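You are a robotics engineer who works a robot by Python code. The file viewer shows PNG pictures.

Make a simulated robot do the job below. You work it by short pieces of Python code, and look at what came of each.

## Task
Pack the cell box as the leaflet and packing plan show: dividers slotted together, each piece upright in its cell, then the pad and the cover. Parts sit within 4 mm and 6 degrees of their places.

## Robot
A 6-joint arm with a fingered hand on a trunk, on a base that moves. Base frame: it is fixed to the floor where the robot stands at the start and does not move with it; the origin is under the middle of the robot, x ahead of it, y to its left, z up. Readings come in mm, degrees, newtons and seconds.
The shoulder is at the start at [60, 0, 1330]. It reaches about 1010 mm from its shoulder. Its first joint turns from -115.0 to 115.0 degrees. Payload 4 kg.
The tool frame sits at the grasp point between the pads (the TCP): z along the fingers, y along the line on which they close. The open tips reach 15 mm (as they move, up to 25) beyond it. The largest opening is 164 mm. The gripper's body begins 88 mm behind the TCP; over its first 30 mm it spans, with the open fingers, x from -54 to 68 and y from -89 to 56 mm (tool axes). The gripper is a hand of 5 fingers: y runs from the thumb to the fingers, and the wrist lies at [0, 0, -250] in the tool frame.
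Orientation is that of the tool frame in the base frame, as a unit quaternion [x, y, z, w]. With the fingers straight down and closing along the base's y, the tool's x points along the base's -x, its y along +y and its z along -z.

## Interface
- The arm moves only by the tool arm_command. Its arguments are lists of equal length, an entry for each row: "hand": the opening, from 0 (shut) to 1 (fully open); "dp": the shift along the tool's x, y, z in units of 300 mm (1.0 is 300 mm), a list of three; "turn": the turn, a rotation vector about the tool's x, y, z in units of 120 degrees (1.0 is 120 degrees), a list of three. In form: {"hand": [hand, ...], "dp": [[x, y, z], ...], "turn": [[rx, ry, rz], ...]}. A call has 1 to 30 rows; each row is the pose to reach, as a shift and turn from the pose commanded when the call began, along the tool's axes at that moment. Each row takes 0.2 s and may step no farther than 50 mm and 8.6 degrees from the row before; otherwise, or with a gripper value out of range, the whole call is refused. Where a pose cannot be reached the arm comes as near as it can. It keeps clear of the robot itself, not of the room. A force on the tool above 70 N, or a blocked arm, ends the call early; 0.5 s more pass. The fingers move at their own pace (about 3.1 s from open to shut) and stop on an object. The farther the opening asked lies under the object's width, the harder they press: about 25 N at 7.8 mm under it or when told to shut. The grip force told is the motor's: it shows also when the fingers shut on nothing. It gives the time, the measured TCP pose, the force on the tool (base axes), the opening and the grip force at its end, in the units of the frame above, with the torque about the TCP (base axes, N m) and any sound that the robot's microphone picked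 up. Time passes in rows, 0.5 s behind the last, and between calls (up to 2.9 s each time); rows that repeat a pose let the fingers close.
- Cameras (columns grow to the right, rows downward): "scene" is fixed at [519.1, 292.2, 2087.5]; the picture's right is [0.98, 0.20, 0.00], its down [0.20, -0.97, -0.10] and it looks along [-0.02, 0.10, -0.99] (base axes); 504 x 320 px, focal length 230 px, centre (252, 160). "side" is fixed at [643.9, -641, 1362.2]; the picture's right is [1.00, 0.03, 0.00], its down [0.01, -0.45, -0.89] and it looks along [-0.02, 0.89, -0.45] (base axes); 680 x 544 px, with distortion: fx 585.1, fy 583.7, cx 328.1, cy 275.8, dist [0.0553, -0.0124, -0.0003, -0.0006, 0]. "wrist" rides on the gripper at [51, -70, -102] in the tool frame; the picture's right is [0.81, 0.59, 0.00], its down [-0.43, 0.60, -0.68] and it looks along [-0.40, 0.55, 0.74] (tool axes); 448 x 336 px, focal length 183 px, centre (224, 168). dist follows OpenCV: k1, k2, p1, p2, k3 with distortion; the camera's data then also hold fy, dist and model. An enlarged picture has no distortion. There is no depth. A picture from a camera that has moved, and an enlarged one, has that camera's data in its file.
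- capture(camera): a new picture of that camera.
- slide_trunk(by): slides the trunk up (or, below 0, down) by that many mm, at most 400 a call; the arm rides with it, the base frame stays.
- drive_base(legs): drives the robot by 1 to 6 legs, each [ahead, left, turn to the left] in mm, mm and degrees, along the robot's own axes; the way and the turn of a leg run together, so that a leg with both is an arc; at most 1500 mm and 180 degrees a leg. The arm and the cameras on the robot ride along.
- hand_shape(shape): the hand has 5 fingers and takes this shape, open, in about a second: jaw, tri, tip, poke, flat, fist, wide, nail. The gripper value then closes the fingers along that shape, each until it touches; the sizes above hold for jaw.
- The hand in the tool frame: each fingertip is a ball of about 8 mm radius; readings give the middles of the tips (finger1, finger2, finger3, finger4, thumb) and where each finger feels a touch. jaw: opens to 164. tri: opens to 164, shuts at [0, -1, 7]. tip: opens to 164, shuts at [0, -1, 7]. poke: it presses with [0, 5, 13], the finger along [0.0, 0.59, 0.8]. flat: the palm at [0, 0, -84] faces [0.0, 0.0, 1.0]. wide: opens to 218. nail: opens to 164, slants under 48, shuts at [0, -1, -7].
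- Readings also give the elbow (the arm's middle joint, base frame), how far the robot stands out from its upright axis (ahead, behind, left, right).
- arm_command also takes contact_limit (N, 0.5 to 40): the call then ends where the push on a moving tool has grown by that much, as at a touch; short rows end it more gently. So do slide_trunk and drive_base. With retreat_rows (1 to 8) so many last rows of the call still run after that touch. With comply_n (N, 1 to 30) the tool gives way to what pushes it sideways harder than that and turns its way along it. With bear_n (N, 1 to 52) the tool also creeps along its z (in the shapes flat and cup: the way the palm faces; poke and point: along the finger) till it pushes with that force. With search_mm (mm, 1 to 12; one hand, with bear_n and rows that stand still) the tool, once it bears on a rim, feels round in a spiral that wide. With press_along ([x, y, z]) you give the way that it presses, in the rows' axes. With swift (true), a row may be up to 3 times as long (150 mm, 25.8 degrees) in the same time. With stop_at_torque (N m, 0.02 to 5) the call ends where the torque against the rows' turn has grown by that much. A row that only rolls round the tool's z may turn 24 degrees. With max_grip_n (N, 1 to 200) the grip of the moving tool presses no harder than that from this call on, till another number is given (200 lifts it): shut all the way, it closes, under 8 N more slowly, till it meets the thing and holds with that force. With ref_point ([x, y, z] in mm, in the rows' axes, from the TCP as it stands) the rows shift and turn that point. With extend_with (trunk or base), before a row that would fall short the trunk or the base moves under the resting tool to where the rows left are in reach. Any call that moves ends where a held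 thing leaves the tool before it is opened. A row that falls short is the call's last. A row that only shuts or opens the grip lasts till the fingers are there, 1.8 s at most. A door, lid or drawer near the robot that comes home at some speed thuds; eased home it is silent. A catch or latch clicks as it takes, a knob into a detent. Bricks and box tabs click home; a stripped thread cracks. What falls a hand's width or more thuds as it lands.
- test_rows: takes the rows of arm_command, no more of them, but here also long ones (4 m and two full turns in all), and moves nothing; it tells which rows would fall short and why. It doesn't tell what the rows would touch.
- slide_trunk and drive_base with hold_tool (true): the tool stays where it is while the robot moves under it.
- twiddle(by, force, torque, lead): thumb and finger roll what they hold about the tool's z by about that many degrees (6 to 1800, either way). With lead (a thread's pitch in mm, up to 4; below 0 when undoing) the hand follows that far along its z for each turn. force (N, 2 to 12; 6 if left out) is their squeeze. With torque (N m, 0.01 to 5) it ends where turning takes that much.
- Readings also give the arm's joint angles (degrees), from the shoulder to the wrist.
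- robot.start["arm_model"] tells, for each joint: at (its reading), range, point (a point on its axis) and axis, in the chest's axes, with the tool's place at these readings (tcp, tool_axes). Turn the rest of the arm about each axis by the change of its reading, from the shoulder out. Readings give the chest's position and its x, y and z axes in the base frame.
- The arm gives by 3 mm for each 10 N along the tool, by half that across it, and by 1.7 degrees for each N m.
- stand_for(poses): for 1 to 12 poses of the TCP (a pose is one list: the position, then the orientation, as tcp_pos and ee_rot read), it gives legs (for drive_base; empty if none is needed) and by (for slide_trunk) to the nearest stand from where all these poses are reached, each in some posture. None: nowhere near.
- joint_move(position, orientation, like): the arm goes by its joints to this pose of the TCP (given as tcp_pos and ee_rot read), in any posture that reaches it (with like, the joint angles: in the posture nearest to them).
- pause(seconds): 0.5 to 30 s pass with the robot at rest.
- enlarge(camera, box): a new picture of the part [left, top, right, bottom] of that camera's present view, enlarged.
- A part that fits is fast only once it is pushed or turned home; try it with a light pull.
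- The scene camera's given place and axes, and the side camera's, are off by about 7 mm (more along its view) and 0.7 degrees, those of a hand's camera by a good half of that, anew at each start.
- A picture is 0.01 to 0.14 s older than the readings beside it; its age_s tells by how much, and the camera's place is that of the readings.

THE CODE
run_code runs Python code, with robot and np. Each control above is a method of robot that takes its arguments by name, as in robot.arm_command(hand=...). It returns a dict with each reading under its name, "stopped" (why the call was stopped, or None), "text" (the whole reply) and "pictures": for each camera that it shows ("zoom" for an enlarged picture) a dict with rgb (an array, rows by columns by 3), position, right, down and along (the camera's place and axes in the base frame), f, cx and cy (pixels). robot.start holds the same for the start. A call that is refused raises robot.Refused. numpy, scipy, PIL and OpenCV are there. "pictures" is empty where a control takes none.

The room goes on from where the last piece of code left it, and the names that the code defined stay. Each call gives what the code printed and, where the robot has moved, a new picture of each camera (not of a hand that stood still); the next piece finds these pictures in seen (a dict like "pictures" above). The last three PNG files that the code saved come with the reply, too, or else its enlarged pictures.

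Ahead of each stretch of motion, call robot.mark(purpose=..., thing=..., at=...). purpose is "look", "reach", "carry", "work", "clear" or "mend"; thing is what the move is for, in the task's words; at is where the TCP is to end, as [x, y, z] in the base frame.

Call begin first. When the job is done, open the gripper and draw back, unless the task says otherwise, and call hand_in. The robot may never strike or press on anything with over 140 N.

Request:
begin()

```text
The code runs in /workdir/runs/start0.
time: 0.0
tcp_pos: [487.7, -138.9, 1147.0]
ee_rot: [0.0, 1.0, 0.0, -0.001]
force: [0.1, 0.8, -0.3]
ft_torque: [-0.02, -0.02, -0.01]
width: 163.9
grasp_force: 0.0
shape: jaw
fingertips: [[85.1, -27.9, 7.7], [53.3, 73.3, 7.7], [-52.7, 73.2, 7.3], [-85.8, -28.0, 6.9], [0.2, -90.8, 7.2]]
joint angles: [17.9, 16.3, 0.0, 119.0, 0.0, 44.7, -107.9]
elbow: [190.4, -40.5, 1658.5]
trunk travel left (down, up): [-858.0, 132.0]
robot x, y, heading: [2.3, 0.1, -0.2]
stands out: [584.0, 308.0, 308.0, 308.0]
chest position: [1.1, -0.4, 1329.4]
chest axes: [[1.0, 0.0, -0.0011], [0.0, 1.0, -0.0004], [0.0011, 0.0004, 1.0]]
at 0 s; pictures: scene, wrist, side
```

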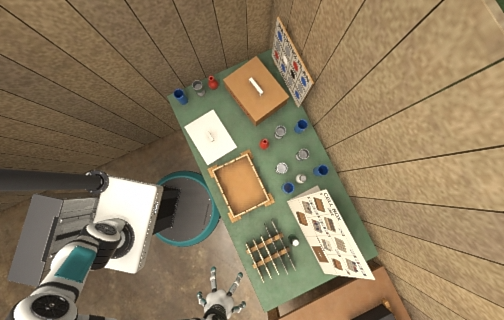

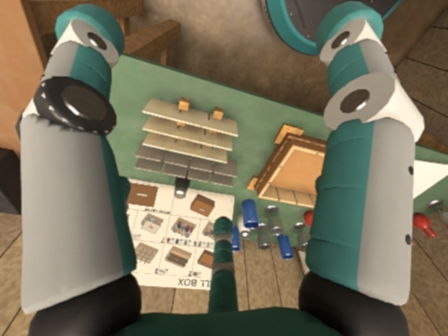

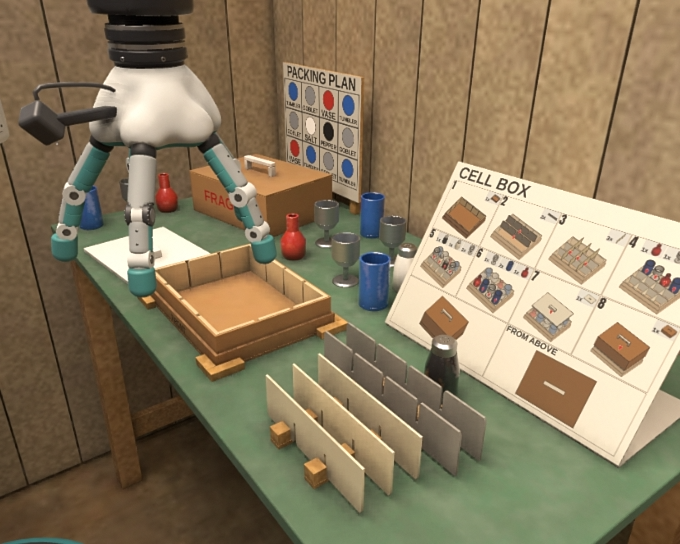

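```python
from PIL import Image
import cv2, json
print({k:(v if k!='pictures' else list(v)) for k,v in robot.start.items()})
def save(p,name):
    Image.fromarray(np.asarray(p['rgb']).astype(np.uint8)).save(name)
z=robot.enlarge(camera='side',box=[380,150,680,470]); print(z['text'])
save(z['pictures']['zoom'],'a.png')
z=robot.enlarge(camera='side',box=[260,50,390,220]); 
save(z['pictures']['zoom'],'b.png')
z=robot.enlarge(camera='scene',box=[160,10,390,320]); 
save(z['pictures']['zoom'],'c.png')
print({k:v for k,v in z['pictures']['zoom'].items() if k!='rgb'}, z['pictures']['zoom']['rgb'].shape)
```

```text
{'stopped': None, 'text': 'time: 0.0\ntcp_pos: [487.7, -138.9, 1147.0]\nee_rot: [0.0, 1.0, 0.0, -0.001]\nforce: [0.1, 0.8, -0.3]\nft_torque: [-0.02, -0.02, -0.01]\nwidth: 163.9\ngrasp_force: 0.0\nshape: jaw\nfingertips: [[85.1, -27.9, 7.7], [53.3, 73.3, 7.7], [-52.7, 73.2, 7.3], [-85.8, -28.0, 6.9], [0.2, -90.8, 7.2]]\njoint angles: [17.9, 16.3, 0.0, 119.0, 0.0, 44.7, -107.9]\nelbow: [190.4, -40.5, 1658.5]\ntrunk travel left (down, up): [-858.0, 132.0]\nrobot x, y, heading: [2.3, 0.1, -0.2]\nstands out: [584.0, 308.0, 308.0, 308.0]\nchest position: [1.1, -0.4, 1329.4]\nchest axes: [[1.0, 0.0, -0.0011], [0.0, 1.0, -0.0004], [0.0011, 0.0004, 1.0]]', 'time': 0.0, 'tcp_pos': [487.7, -138.9, 1147.0], 'ee_rot': [0.0, 1.0, 0.0, -0.001], 'force': [0.1, 0.8, -0.3], 'ft_torque': [-0.02, -0.02, -0.01], 'width': 163.9, 'grasp_force': 0.0, 'shape': 'jaw', 'fingertips': [[85.1, -27.9, 7.7], [53.3, 73.3, 7.7], [-52.7, 73.2, 7.3], [-85.8, -28.0, 6.9], [0.2, -90.8, 7.2]], 'joint angles': [17.9, 16.3, 0.0, 119.0, 0.0, 44.7, -107.9], 'elbow': [190.4, -40.5, 1658.5], 'trunk travel left (down, up)': [-858.0, 132.0], 'robot x, y, heading': [2.3, 0.1, -0.2], 'stands out': [584.0, 308.0, 308.0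, 308.0], 'chest position': [1.1, -0.4, 1329.4], 'chest axes': [[1.0, 0.0, -0.0011], [0.0, 1.0, -0.0004], [0.0011, 0.0004, 1.0]], 'pictures': ['scene', 'wrist', 'side'], 'arm_model': {'at': [17.94, 16.29, 0.0, 119.03, -0.03, 44.66, -107.91], 'range': [[-112.0, 112.0], [-18.0, 155.0], [0.0, 0.0], [2.0, 147.0], [-164.0, 164.0], [-81.0, 81.0], [-172.0, 172.0]], 'point': [[58.6, -0.5, -99.6], [58.5, -0.5, 0.4], [86.6, -9.7, 102.0], [187.9, -42.6, 328.2], [300.8, -79.2, 263.7], [484.9, -138.6, 68.4], [485.0, -138.6, -1.6]], 'axis': [[0.0011, 0.0004, -1.0], [0.308, 0.9514, 0.0007], [0.0, 0.0, 0.0], [0.308, 0.9514, 0.0007], [0.6697, -0.2163, -0.7104], [0.3077, 0.9515, 0.0003], [0.0012, 0.0, -1.0]], 'slides': [False, False, False, False, False, False, False], 'tcp': [485.2, -138.6, -181.6], 'tool_axes': [[-1.0, 0.0002, -0.0012], [0.0002, 1.0, 0.0], [0.0012, 0.0, -1.0]]}}
1.71 times; it has an f, cx and cy of its own
{'position': array([ 519.1,  292.2, 2087.5]), 'right': array([0.9789, 0.2046, 0.    ]), 'down': array([ 0.2035, -0.9737, -0.1026]), 'along': array([-0.021 ,  0.1005, -0.9947]), 'f': 237.6, 'cx': 243.9, 'cy': 154.8, 'age_s': 0.061} (320, 504, 3)
at 0 s; pictures: a.png, b.png, c.png
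```

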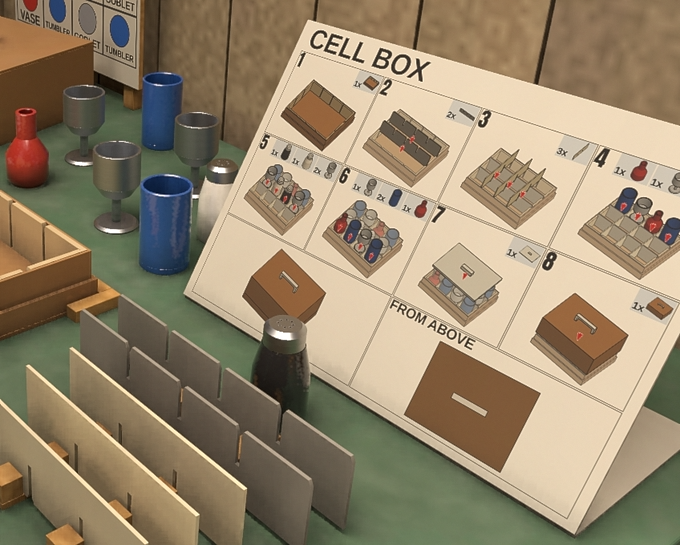

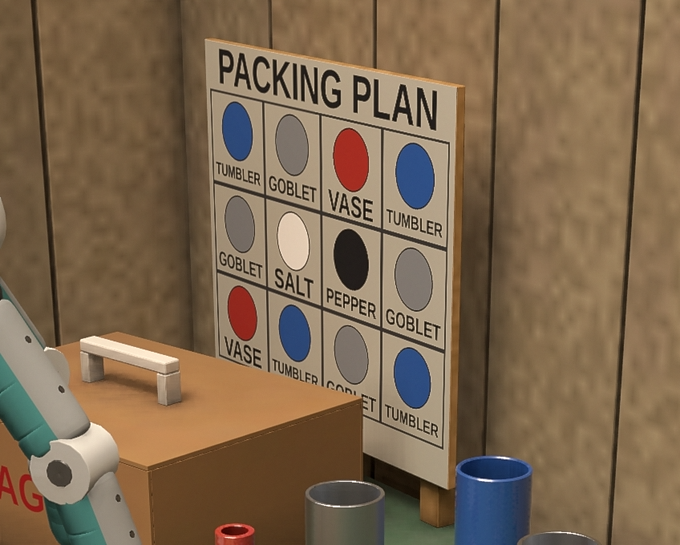

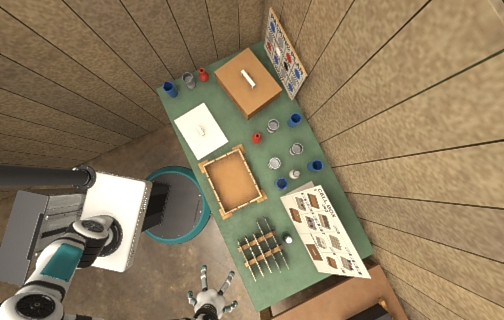

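```python
def zoom(cam,box,name=None):
    z=robot.enlarge(camera=cam,box=box)['pictures']['zoom']
    if name: save(z,name)
    return z
zoom('side',[435,170,560,270],'a.png')
zoom('side',[555,195,680,320],'b.png')
zoom('side',[405,225,530,325],'c.png')
```

```text
at 0 s; pictures: a.png, b.png, c.png
```

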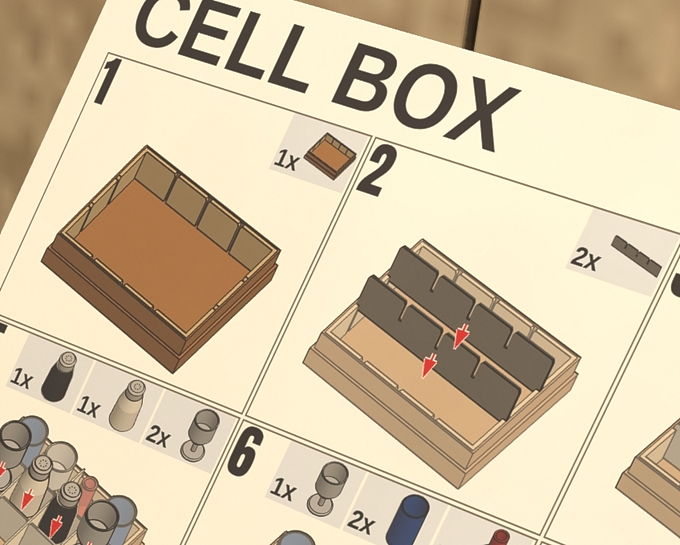

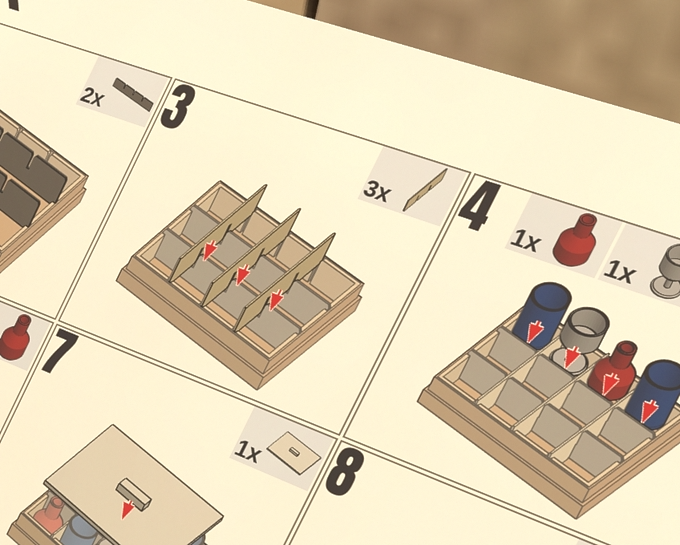

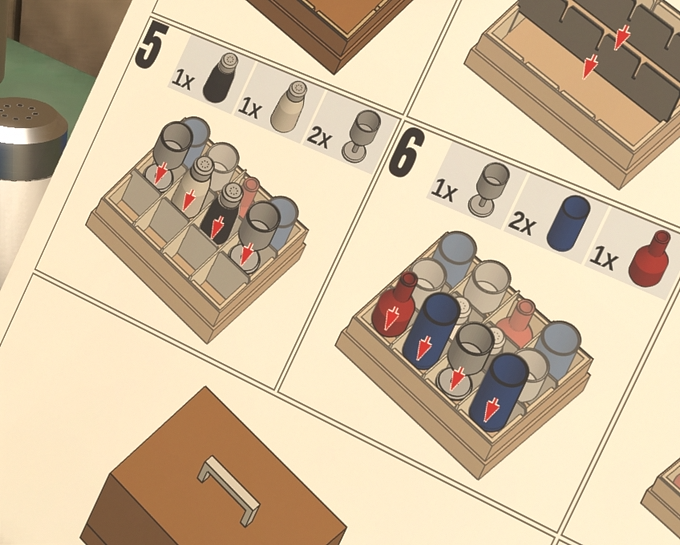

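```python
zoom('scene',[160,50,320,150],'a.png')
zoom('scene',[200,115,360,225],'b.png')
zoom('scene',[220,200,350,290],'c.png')
```

```text
at 0 s; pictures: a.png, b.png, c.png
```

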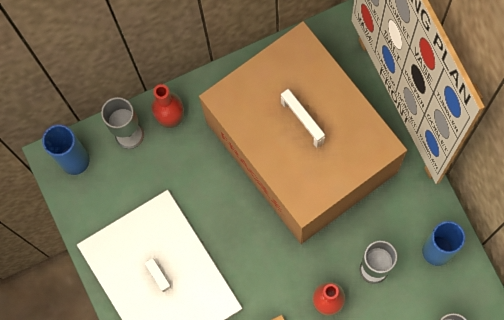

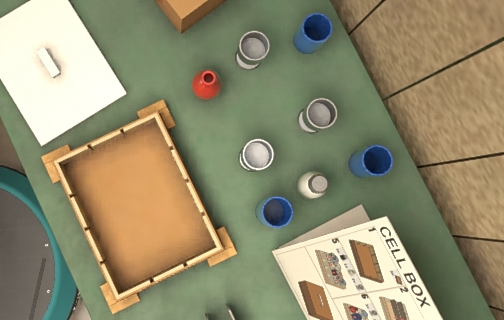

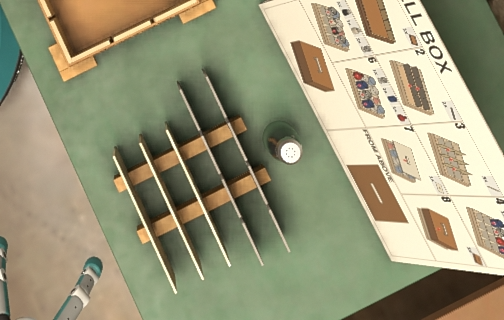

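```python
import time, os, pickle
print(os.getcwd())
t=time.time()
z=zoom('scene',[200,150,284,203]); print({k:v for k,v in z.items() if k!='rgb'}, z['rgb'].shape, time.time()-t)
z=zoom('side',[200,150,313,241]); print({k:v for k,v in z.items() if k!='rgb'}, z['rgb'].shape)
z=zoom('wrist',[200,150,275,206]); print({k:v for k,v in z.items() if k!='rgb'}, z['rgb'].shape)
for c in ['scene','side','wrist']:
    print(c,{k:v for k,v in robot.start['pictures'][c].items() if k!='rgb'})
```

```text
/workdir/runs/start0
{'position': array([ 519.1,  292.2, 2087.5]), 'right': array([0.9789, 0.2046, 0.    ]), 'down': array([ 0.2035, -0.9737, -0.1026]), 'along': array([-0.021 ,  0.1005, -0.9947]), 'f': 1380.9, 'cx': 312.0, 'cy': 61.0, 'age_s': 0.061} (320, 504, 3) 0.6955227851867676
{'position': array([ 643.9, -641. , 1362.2]), 'right': array([0.9997, 0.0252, 0.    ]), 'down': array([ 0.0113, -0.4499, -0.893 ]), 'along': array([-0.0225,  0.8927, -0.4501]), 'f': 3505.3, 'cx': 767.6, 'cy': 753.3, 'age_s': 0.078} (545, 680, 3)
{'position': array([ 436. , -209.4, 1247.7]), 'right': array([-8.090e-01,  5.878e-01,  2.000e-04]), 'down': array([0.4335, 0.5963, 0.6756]), 'along': array([ 0.3971,  0.5467, -0.7373]), 'f': 1091.8, 'cx': 143.4, 'cy': 108.3, 'age_s': 0.039} (336, 448, 3)
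scene {'position': array([ 519.1,  292.2, 2087.5]), 'right': array([0.9789, 0.2046, 0.    ]), 'down': array([ 0.2035, -0.9737, -0.1026]), 'along': array([-0.021 ,  0.1005, -0.9947]), 'f': 230.2, 'cx': 252.0, 'cy': 160.0, 'age_s': 0.061}
side {'position': array([ 643.9, -641. , 1362.2]), 'right': array([0.9997, 0.0252, 0.    ]), 'down': array([ 0.0113, -0.4499, -0.893 ]), 'along': array([-0.0225,  0.8927, -0.4501]), 'f': 585.1, 'cx': 328.1, 'cy': 275.8, 'fy': 583.7, 'dist': array([ 0.0553, -0.0124, -0.0003, -0.0006,  0.    ]), 'model': 'radial', 'age_s': 0.078}
wrist {'position': array([ 436. , -209.4, 1247.7]), 'right': array([-8.090e-01,  5.878e-01,  2.000e-04]), 'down': array([0.4335, 0.5963, 0.6756]), 'along': array([ 0.3971,  0.5467, -0.7373]), 'f': 182.8, 'cx': 224.0, 'cy': 168.0, 'age_s': 0.039}
at 0 s; pictures: 011_zoom.png, 012_zoom.png, 013_zoom.png
```

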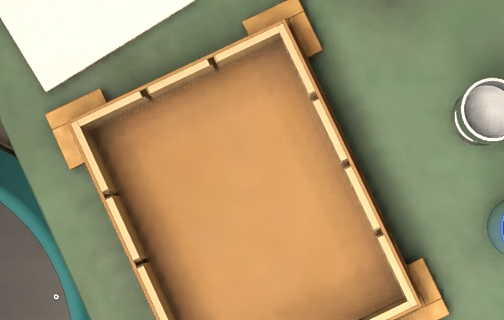

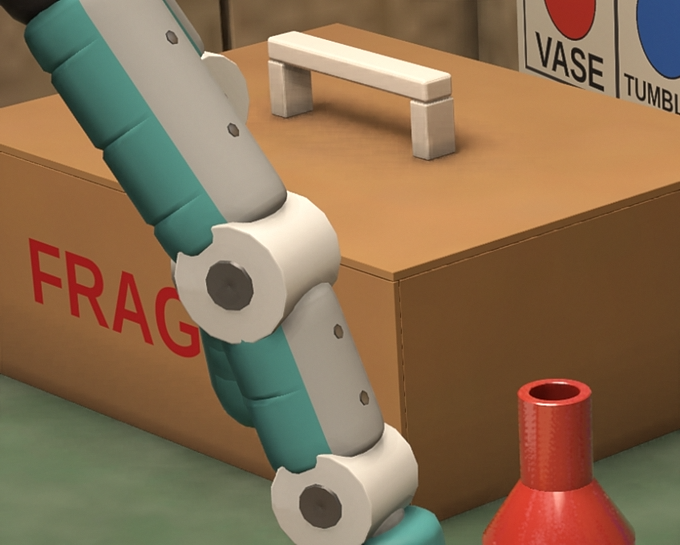

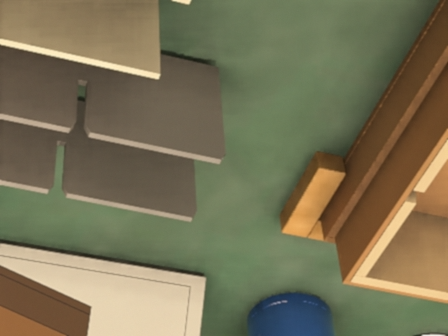

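```python
SZ={'scene':(504,320),'side':(680,544),'wrist':(448,336)}
F0={'scene':(230.2,252,160),'side':(585.1,328.1,275.8),'wrist':(182.8,224,168)}
def mosaic(cam,box,s=6,name=None):
    W,H=SZ[cam]; f0,cx0,cy0=F0[cam]
    l,t,r,b=box
    ow,oh=int((r-l)*s),int((b-t)*s)
    f=f0*s; cx=(cx0-l)*s; cy=(cy0-t)*s
    out=np.zeros((oh,ow,3),np.float32); wt=np.zeros((oh,ow),np.float32)
    tw,th=int(W/s),int(H/s)
    nx=max(1,int(np.ceil((r-l-4)/(tw-4)))); ny=max(1,int(np.ceil((b-t-4)/(th-4))))
    xs=np.linspace(l,max(l,r-tw),nx); ys=np.linspace(t,max(t,b-th),ny)
    for y in ys:
        for x in xs:
            x0=int(min(max(round(x),0),W-tw)); y0=int(min(max(round(y),0),H-th))
            z=robot.enlarge(camera=cam,box=[x0,y0,x0+tw,y0+th])['pictures']['zoom']
            k=f/z['f']
            # continuous coords: pixel i covers [i,i+1]
            M=np.array([[k,0,cx-k*z['cx']+0.5*k-0.5],[0,k,cy-k*z['cy']+0.5*k-0.5]])
            h,w=z['rgb'].shape[:2]
            m=np.minimum.outer(np.minimum(np.arange(h),np.arange(h)[::-1]),np.minimum(np.arange(w),np.arange(w)[::-1])).astype(np.float32)
            m=np.clip(m,0,10)**2+1e-3
            im=cv2.warpAffine(z['rgb'].astype(np.float32),M,(ow,oh),flags=cv2.INTER_LINEAR,borderMode=cv2.BORDER_REPLICATE)
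            mm=cv2.warpAffine(m,M,(ow,oh))
            out+=im*mm[...,None]; wt+=mm
    out=(out/np.maximum(wt,1e-6)[...,None]).clip(0,255).astype(np.uint8)
    p=dict(rgb=out,position=z['position'],right=z['right'],down=z['down'],along=z['along'],f=f,cx=cx,cy=cy,cam=cam)
    if name: save(p,name)
    return p
t=time.time()
S0=mosaic('scene',[150,10,390,320],6,'S0.png')
D0=mosaic('side',[0,0,680,544],5,'D0.png')
W0=mosaic('wrist',[100,70,448,300],5,'W0.png')
print(time.time()-t)
pickle.dump((S0,D0,W0),open('m0.pkl','wb'))
```

```text
91.3802547454834
at 0 s; pictures: S0.png, W0.png
```

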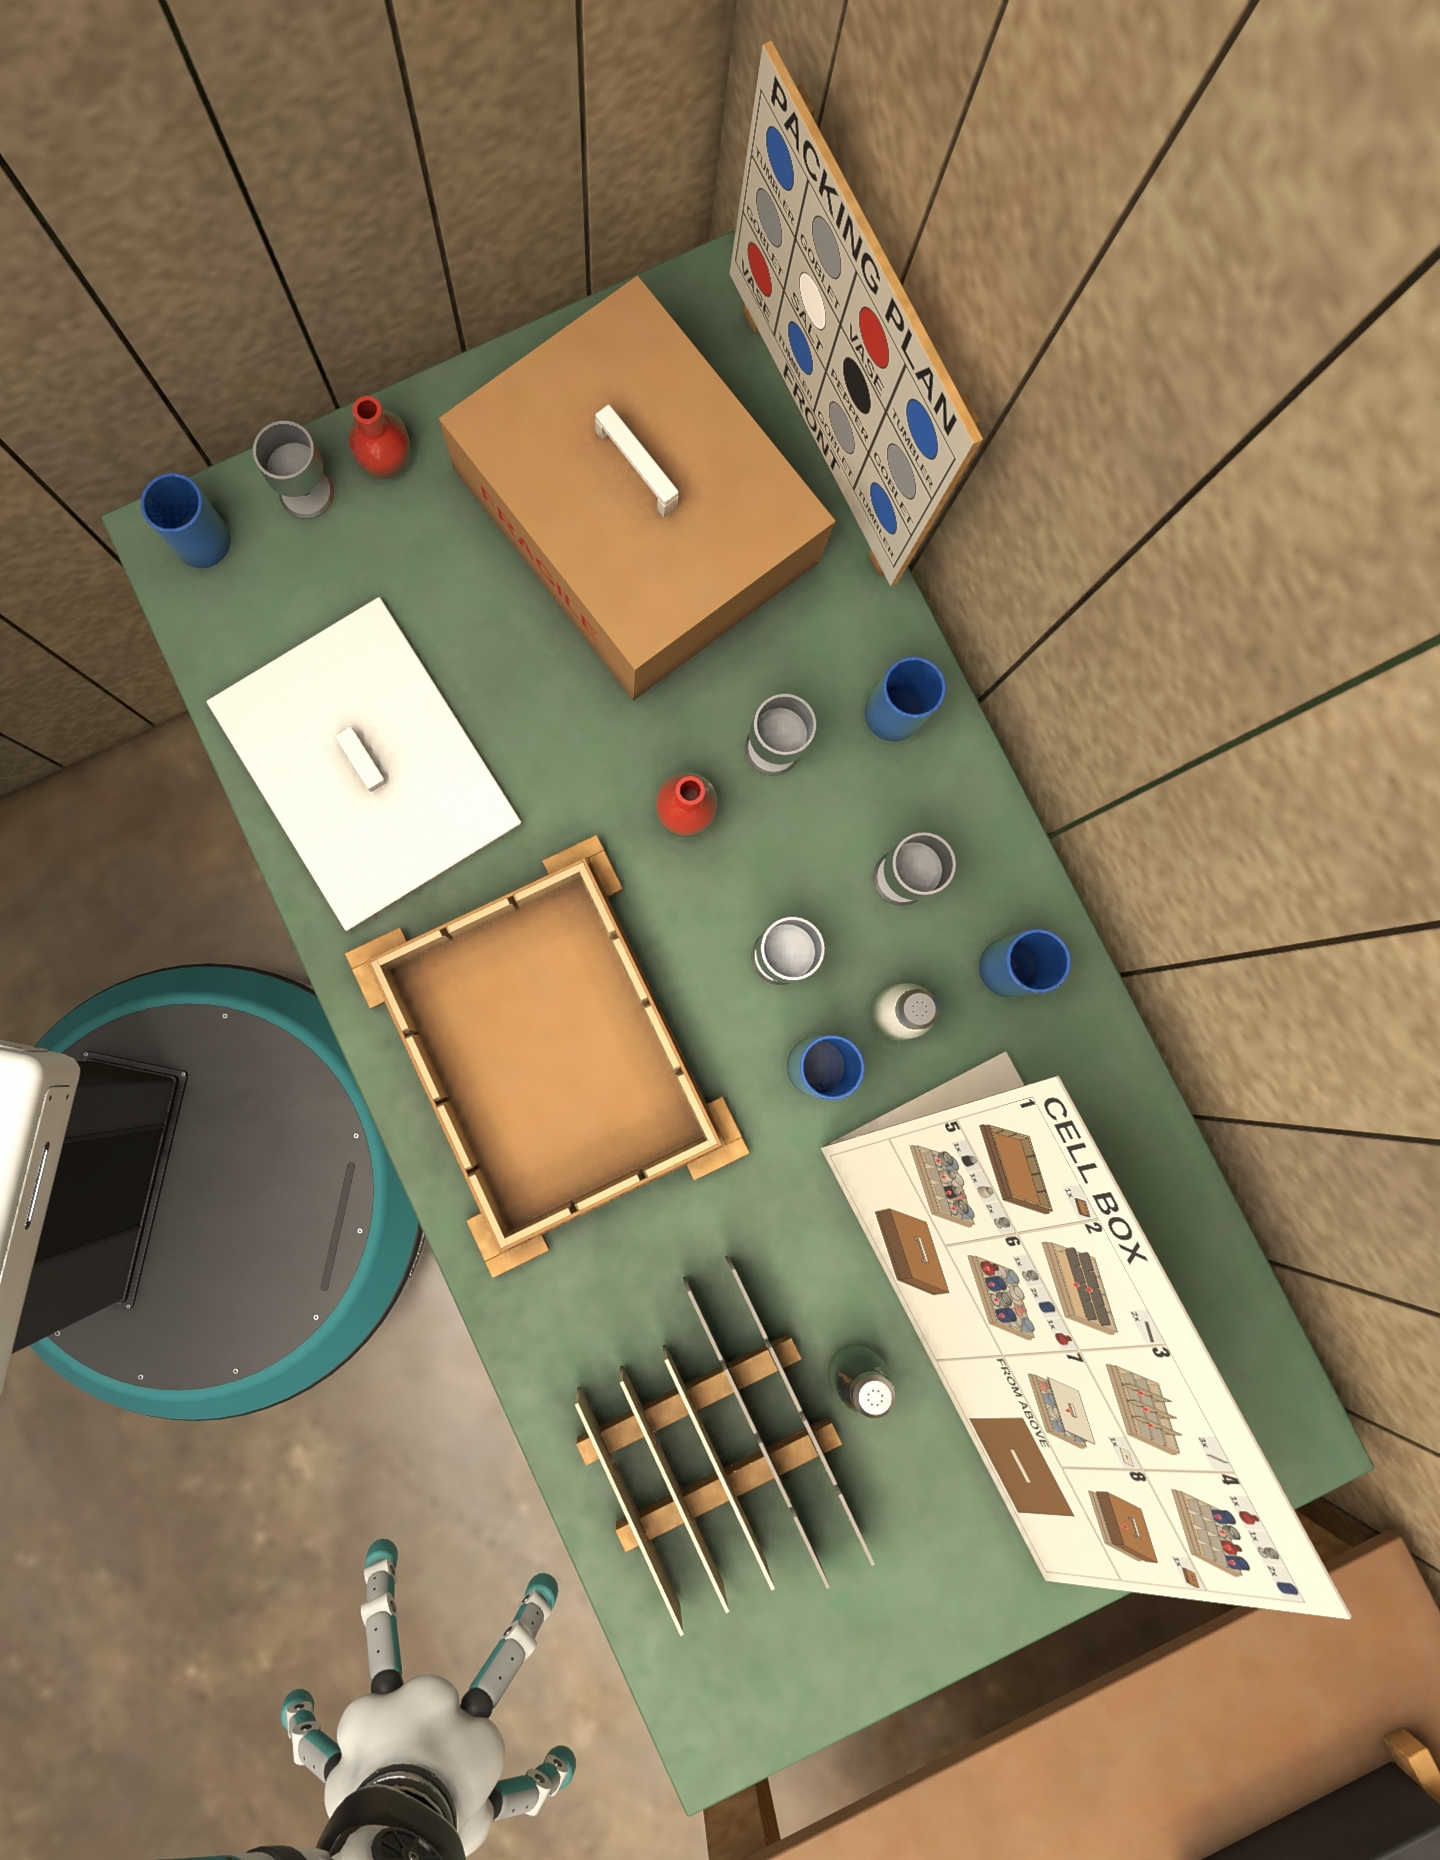

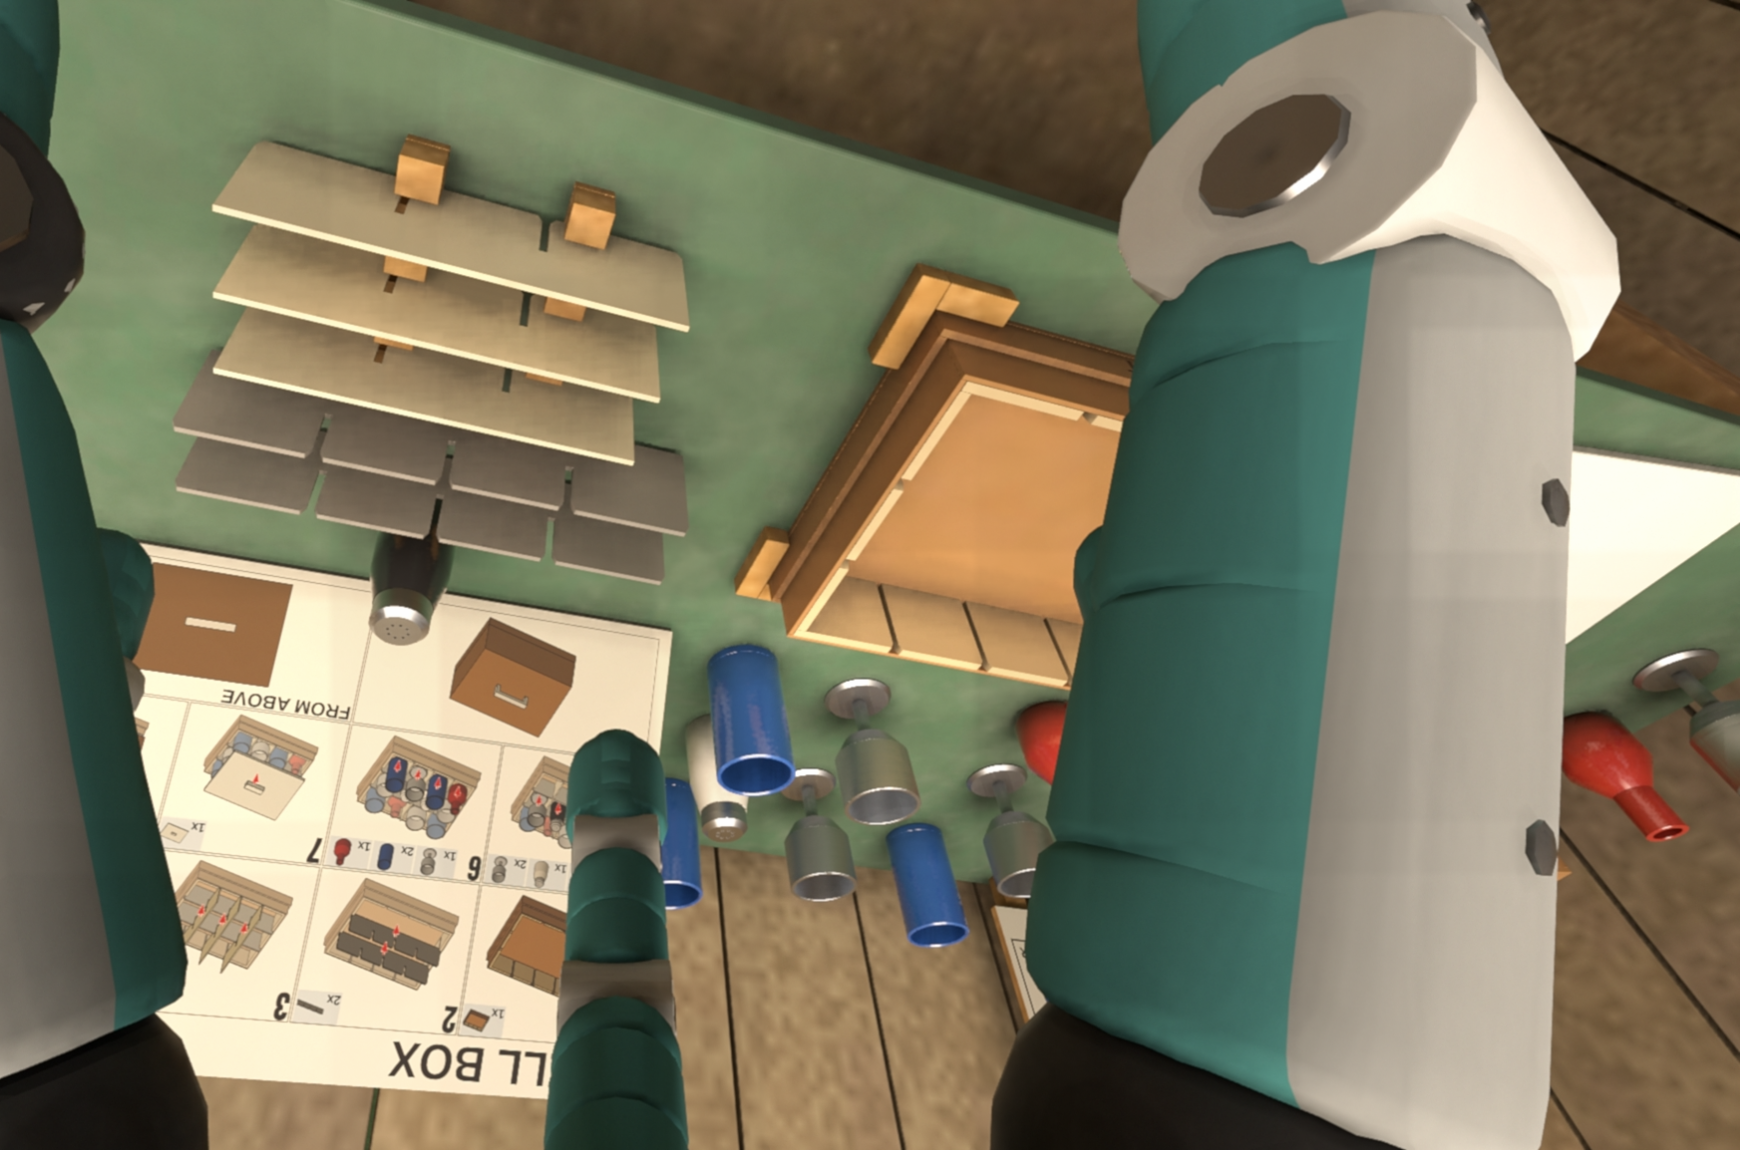

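```python
from PIL import ImageDraw
def crop(p,box,k=1,name='a.png',grid=100,pts=None,lines=None):
    l,t,r,b=[int(v) for v in box]
    im=Image.fromarray(p['rgb']).crop((l,t,r,b)).resize((int((r-l)*k),int((b-t)*k)),Image.BICUBIC)
    d=ImageDraw.Draw(im)
    if grid:
        for x in range((l//grid+1)*grid,r,grid):
            d.line([((x-l)*k,0),((x-l)*k,8)],fill=(255,255,0)); d.text(((x-l)*k+2,8),str(x),fill=(255,255,0))
        for y in range((t//grid+1)*grid,b,grid):
            d.line([(0,(y-t)*k),(8,(y-t)*k)],fill=(255,255,0)); d.text((10,(y-t)*k-5),str(y),fill=(255,255,0))
    if lines is not None:
        for L in lines:
            d.line([((u-l)*k,(v-t)*k) for u,v in L],fill=(0,255,255),width=1)
    if pts is not None:
        for u,v in pts:
            x,y=(u-l)*k,(v-t)*k
            d.line([(x-5,y),(x+5,y)],fill=(255,0,255)); d.line([(x,y-5),(x,y+5)],fill=(255,0,255))
    im.save(name)
crop(D0,[600,1100,1900,2000],1,'a.png')
crop(D0,[1200,1500,2500,2650],1,'b.png')
crop(D0,[200,700,2200,1650],1,'c.png')
```

```text
at 0 s; pictures: a.png, b.png, c.png
```

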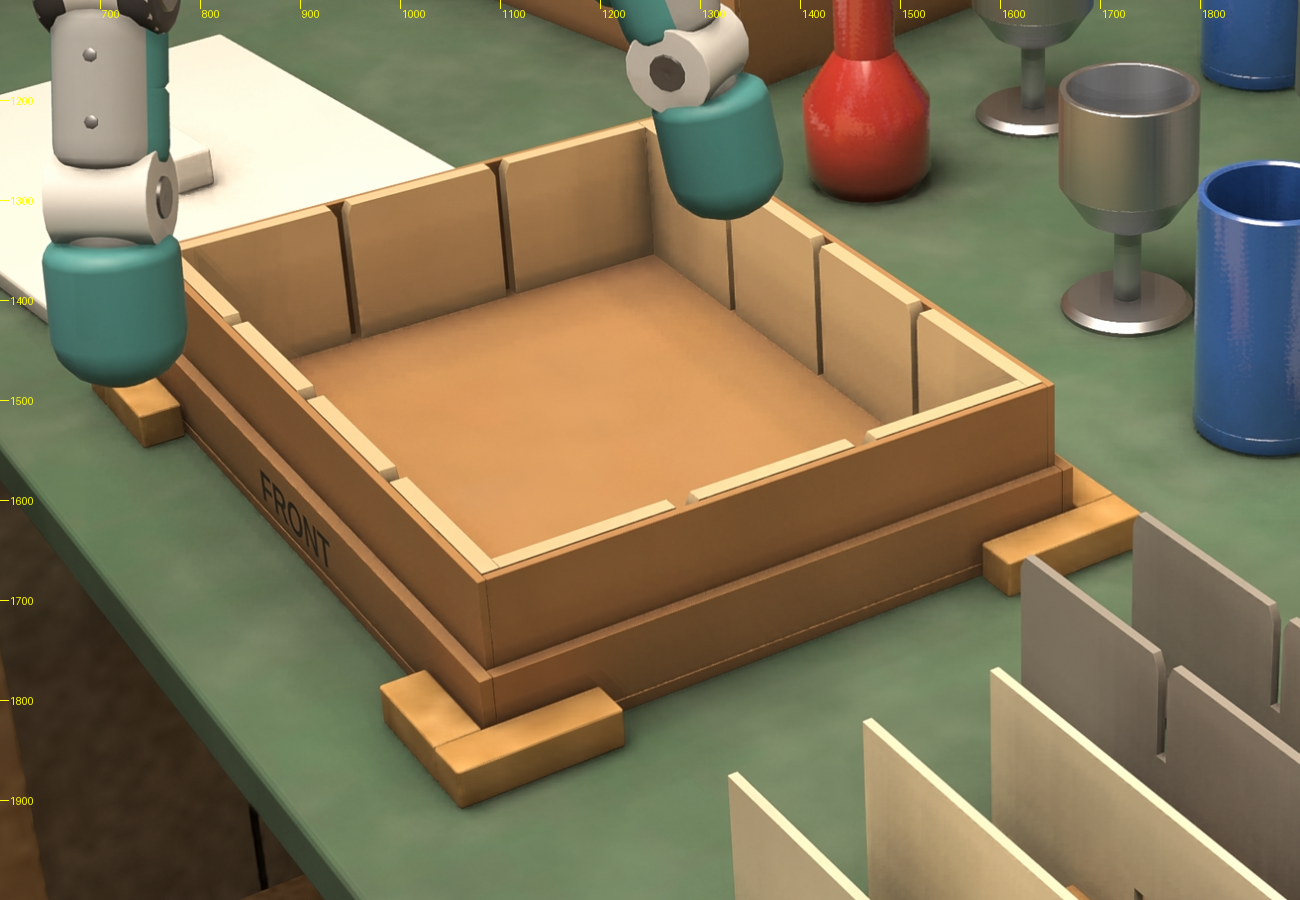

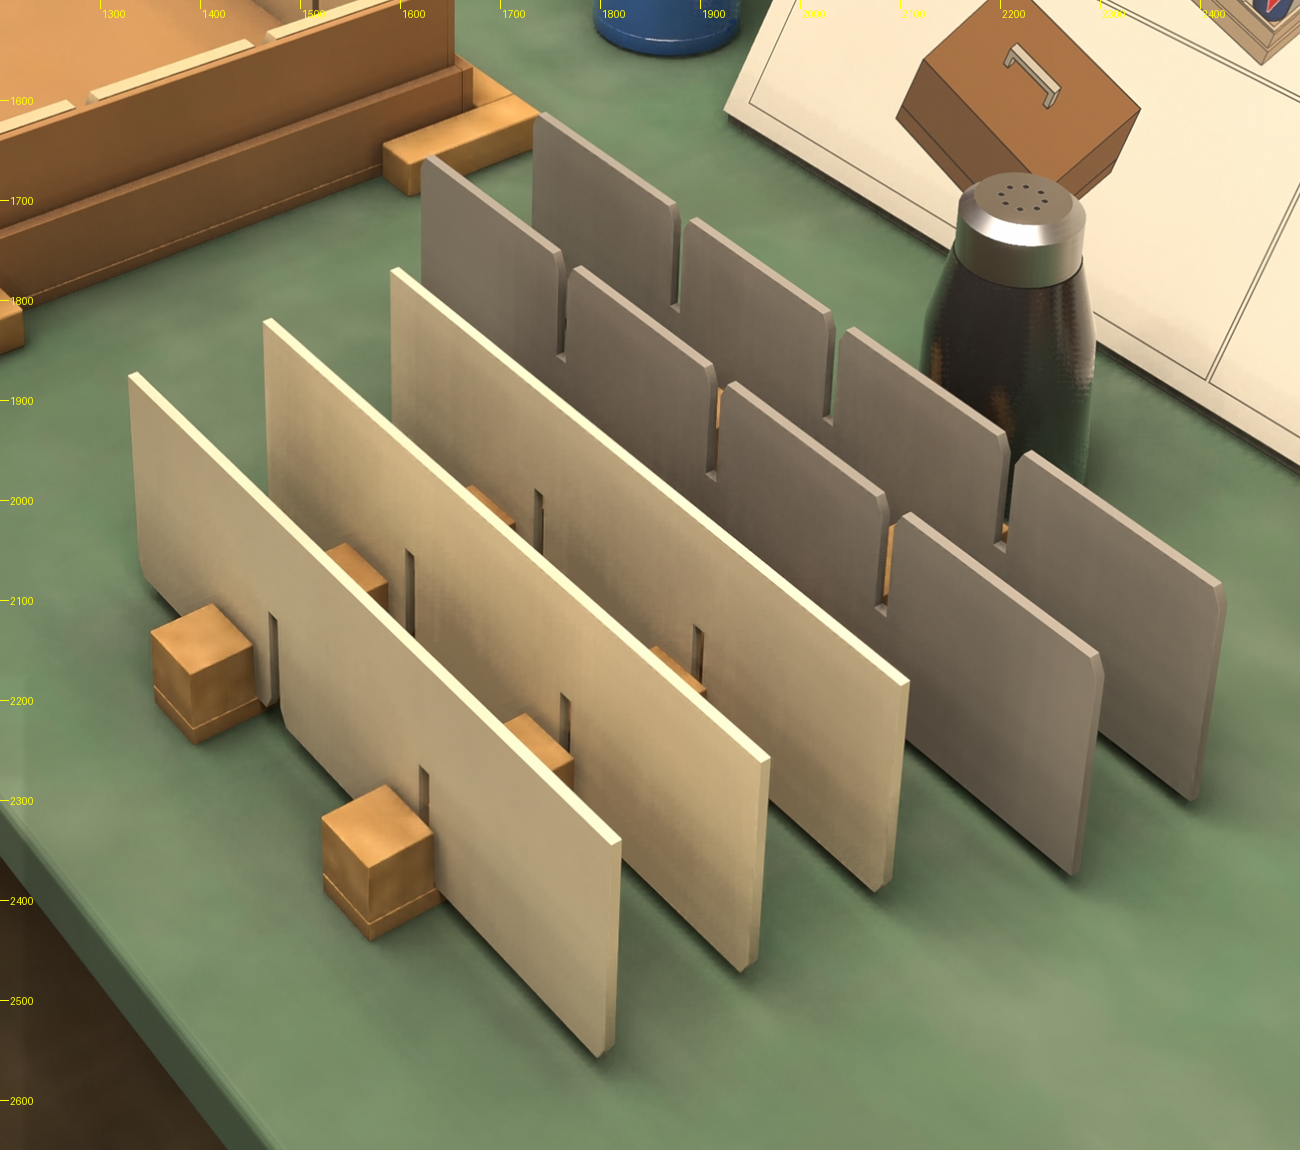

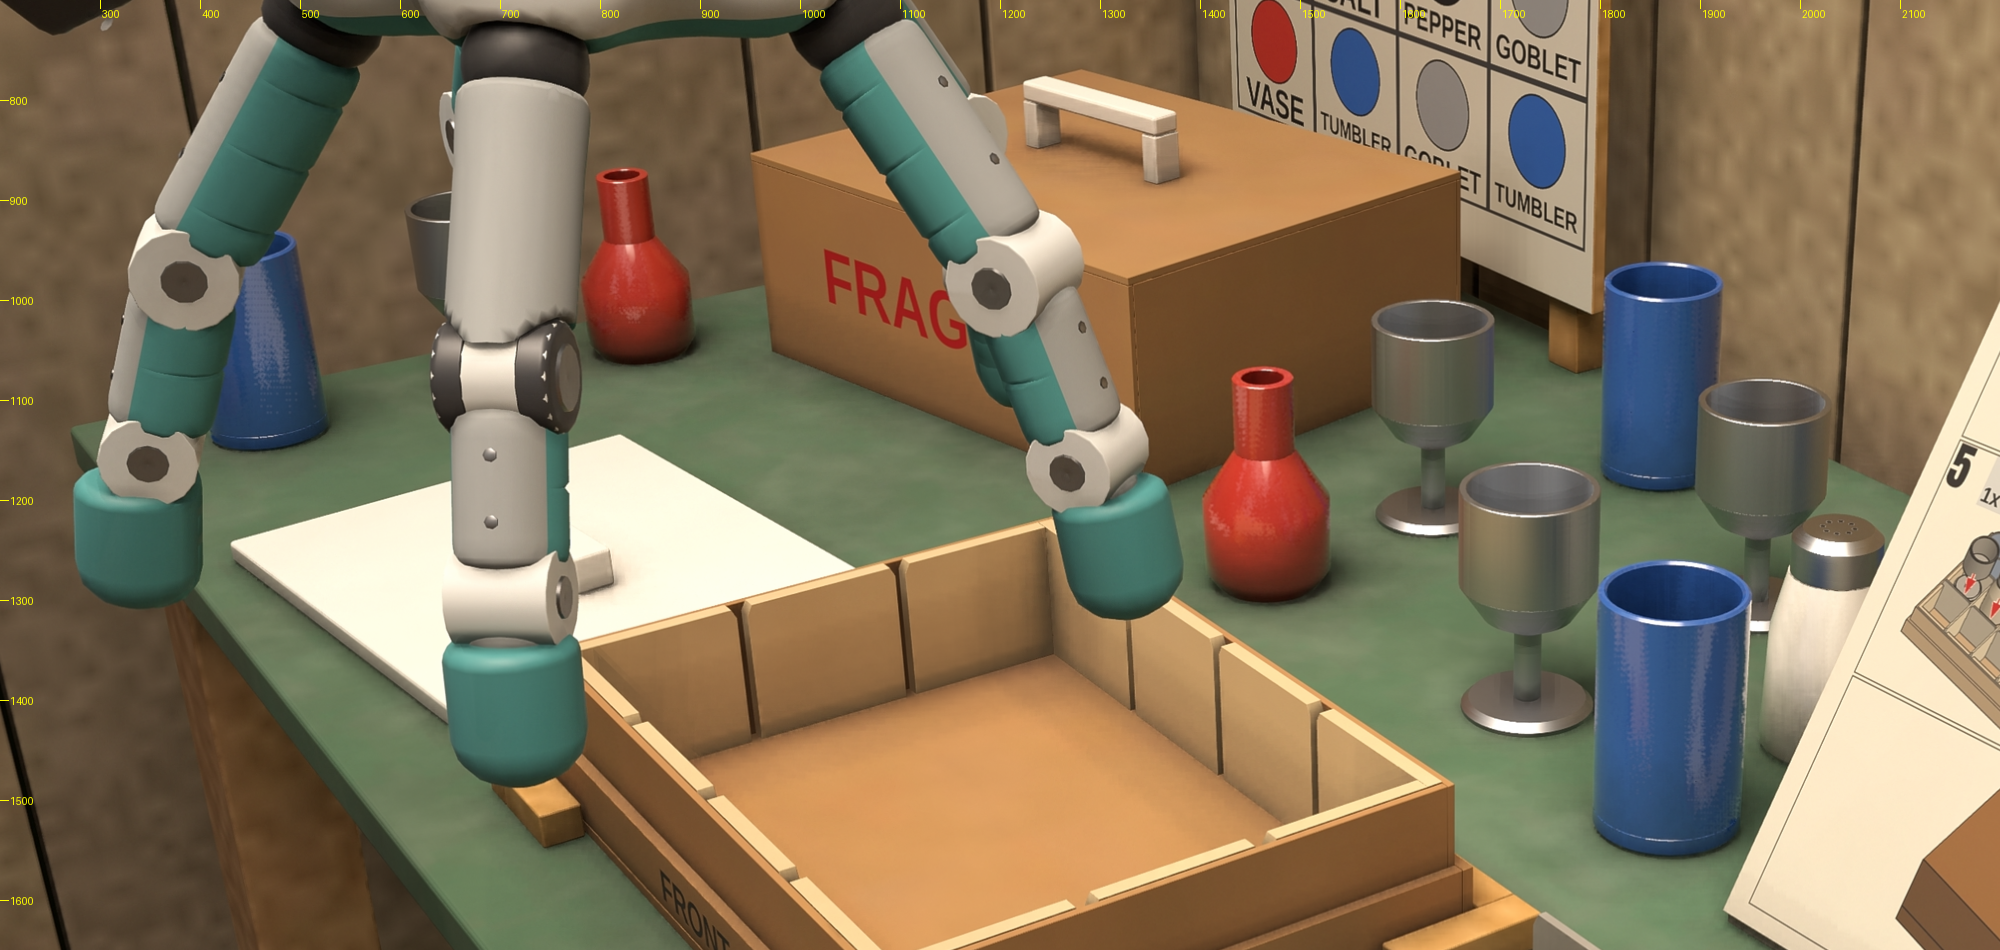

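```python
crop(S0,[320,810,780,1300],3,'a.png',grid=20)
crop(S0,[550,1230,930,1660],3,'b.png',grid=20)
crop(W0,[150,100,1150,720],1.8,'c.png',grid=50)
```

```text
at 0 s; pictures: a.png, b.png, c.png
```

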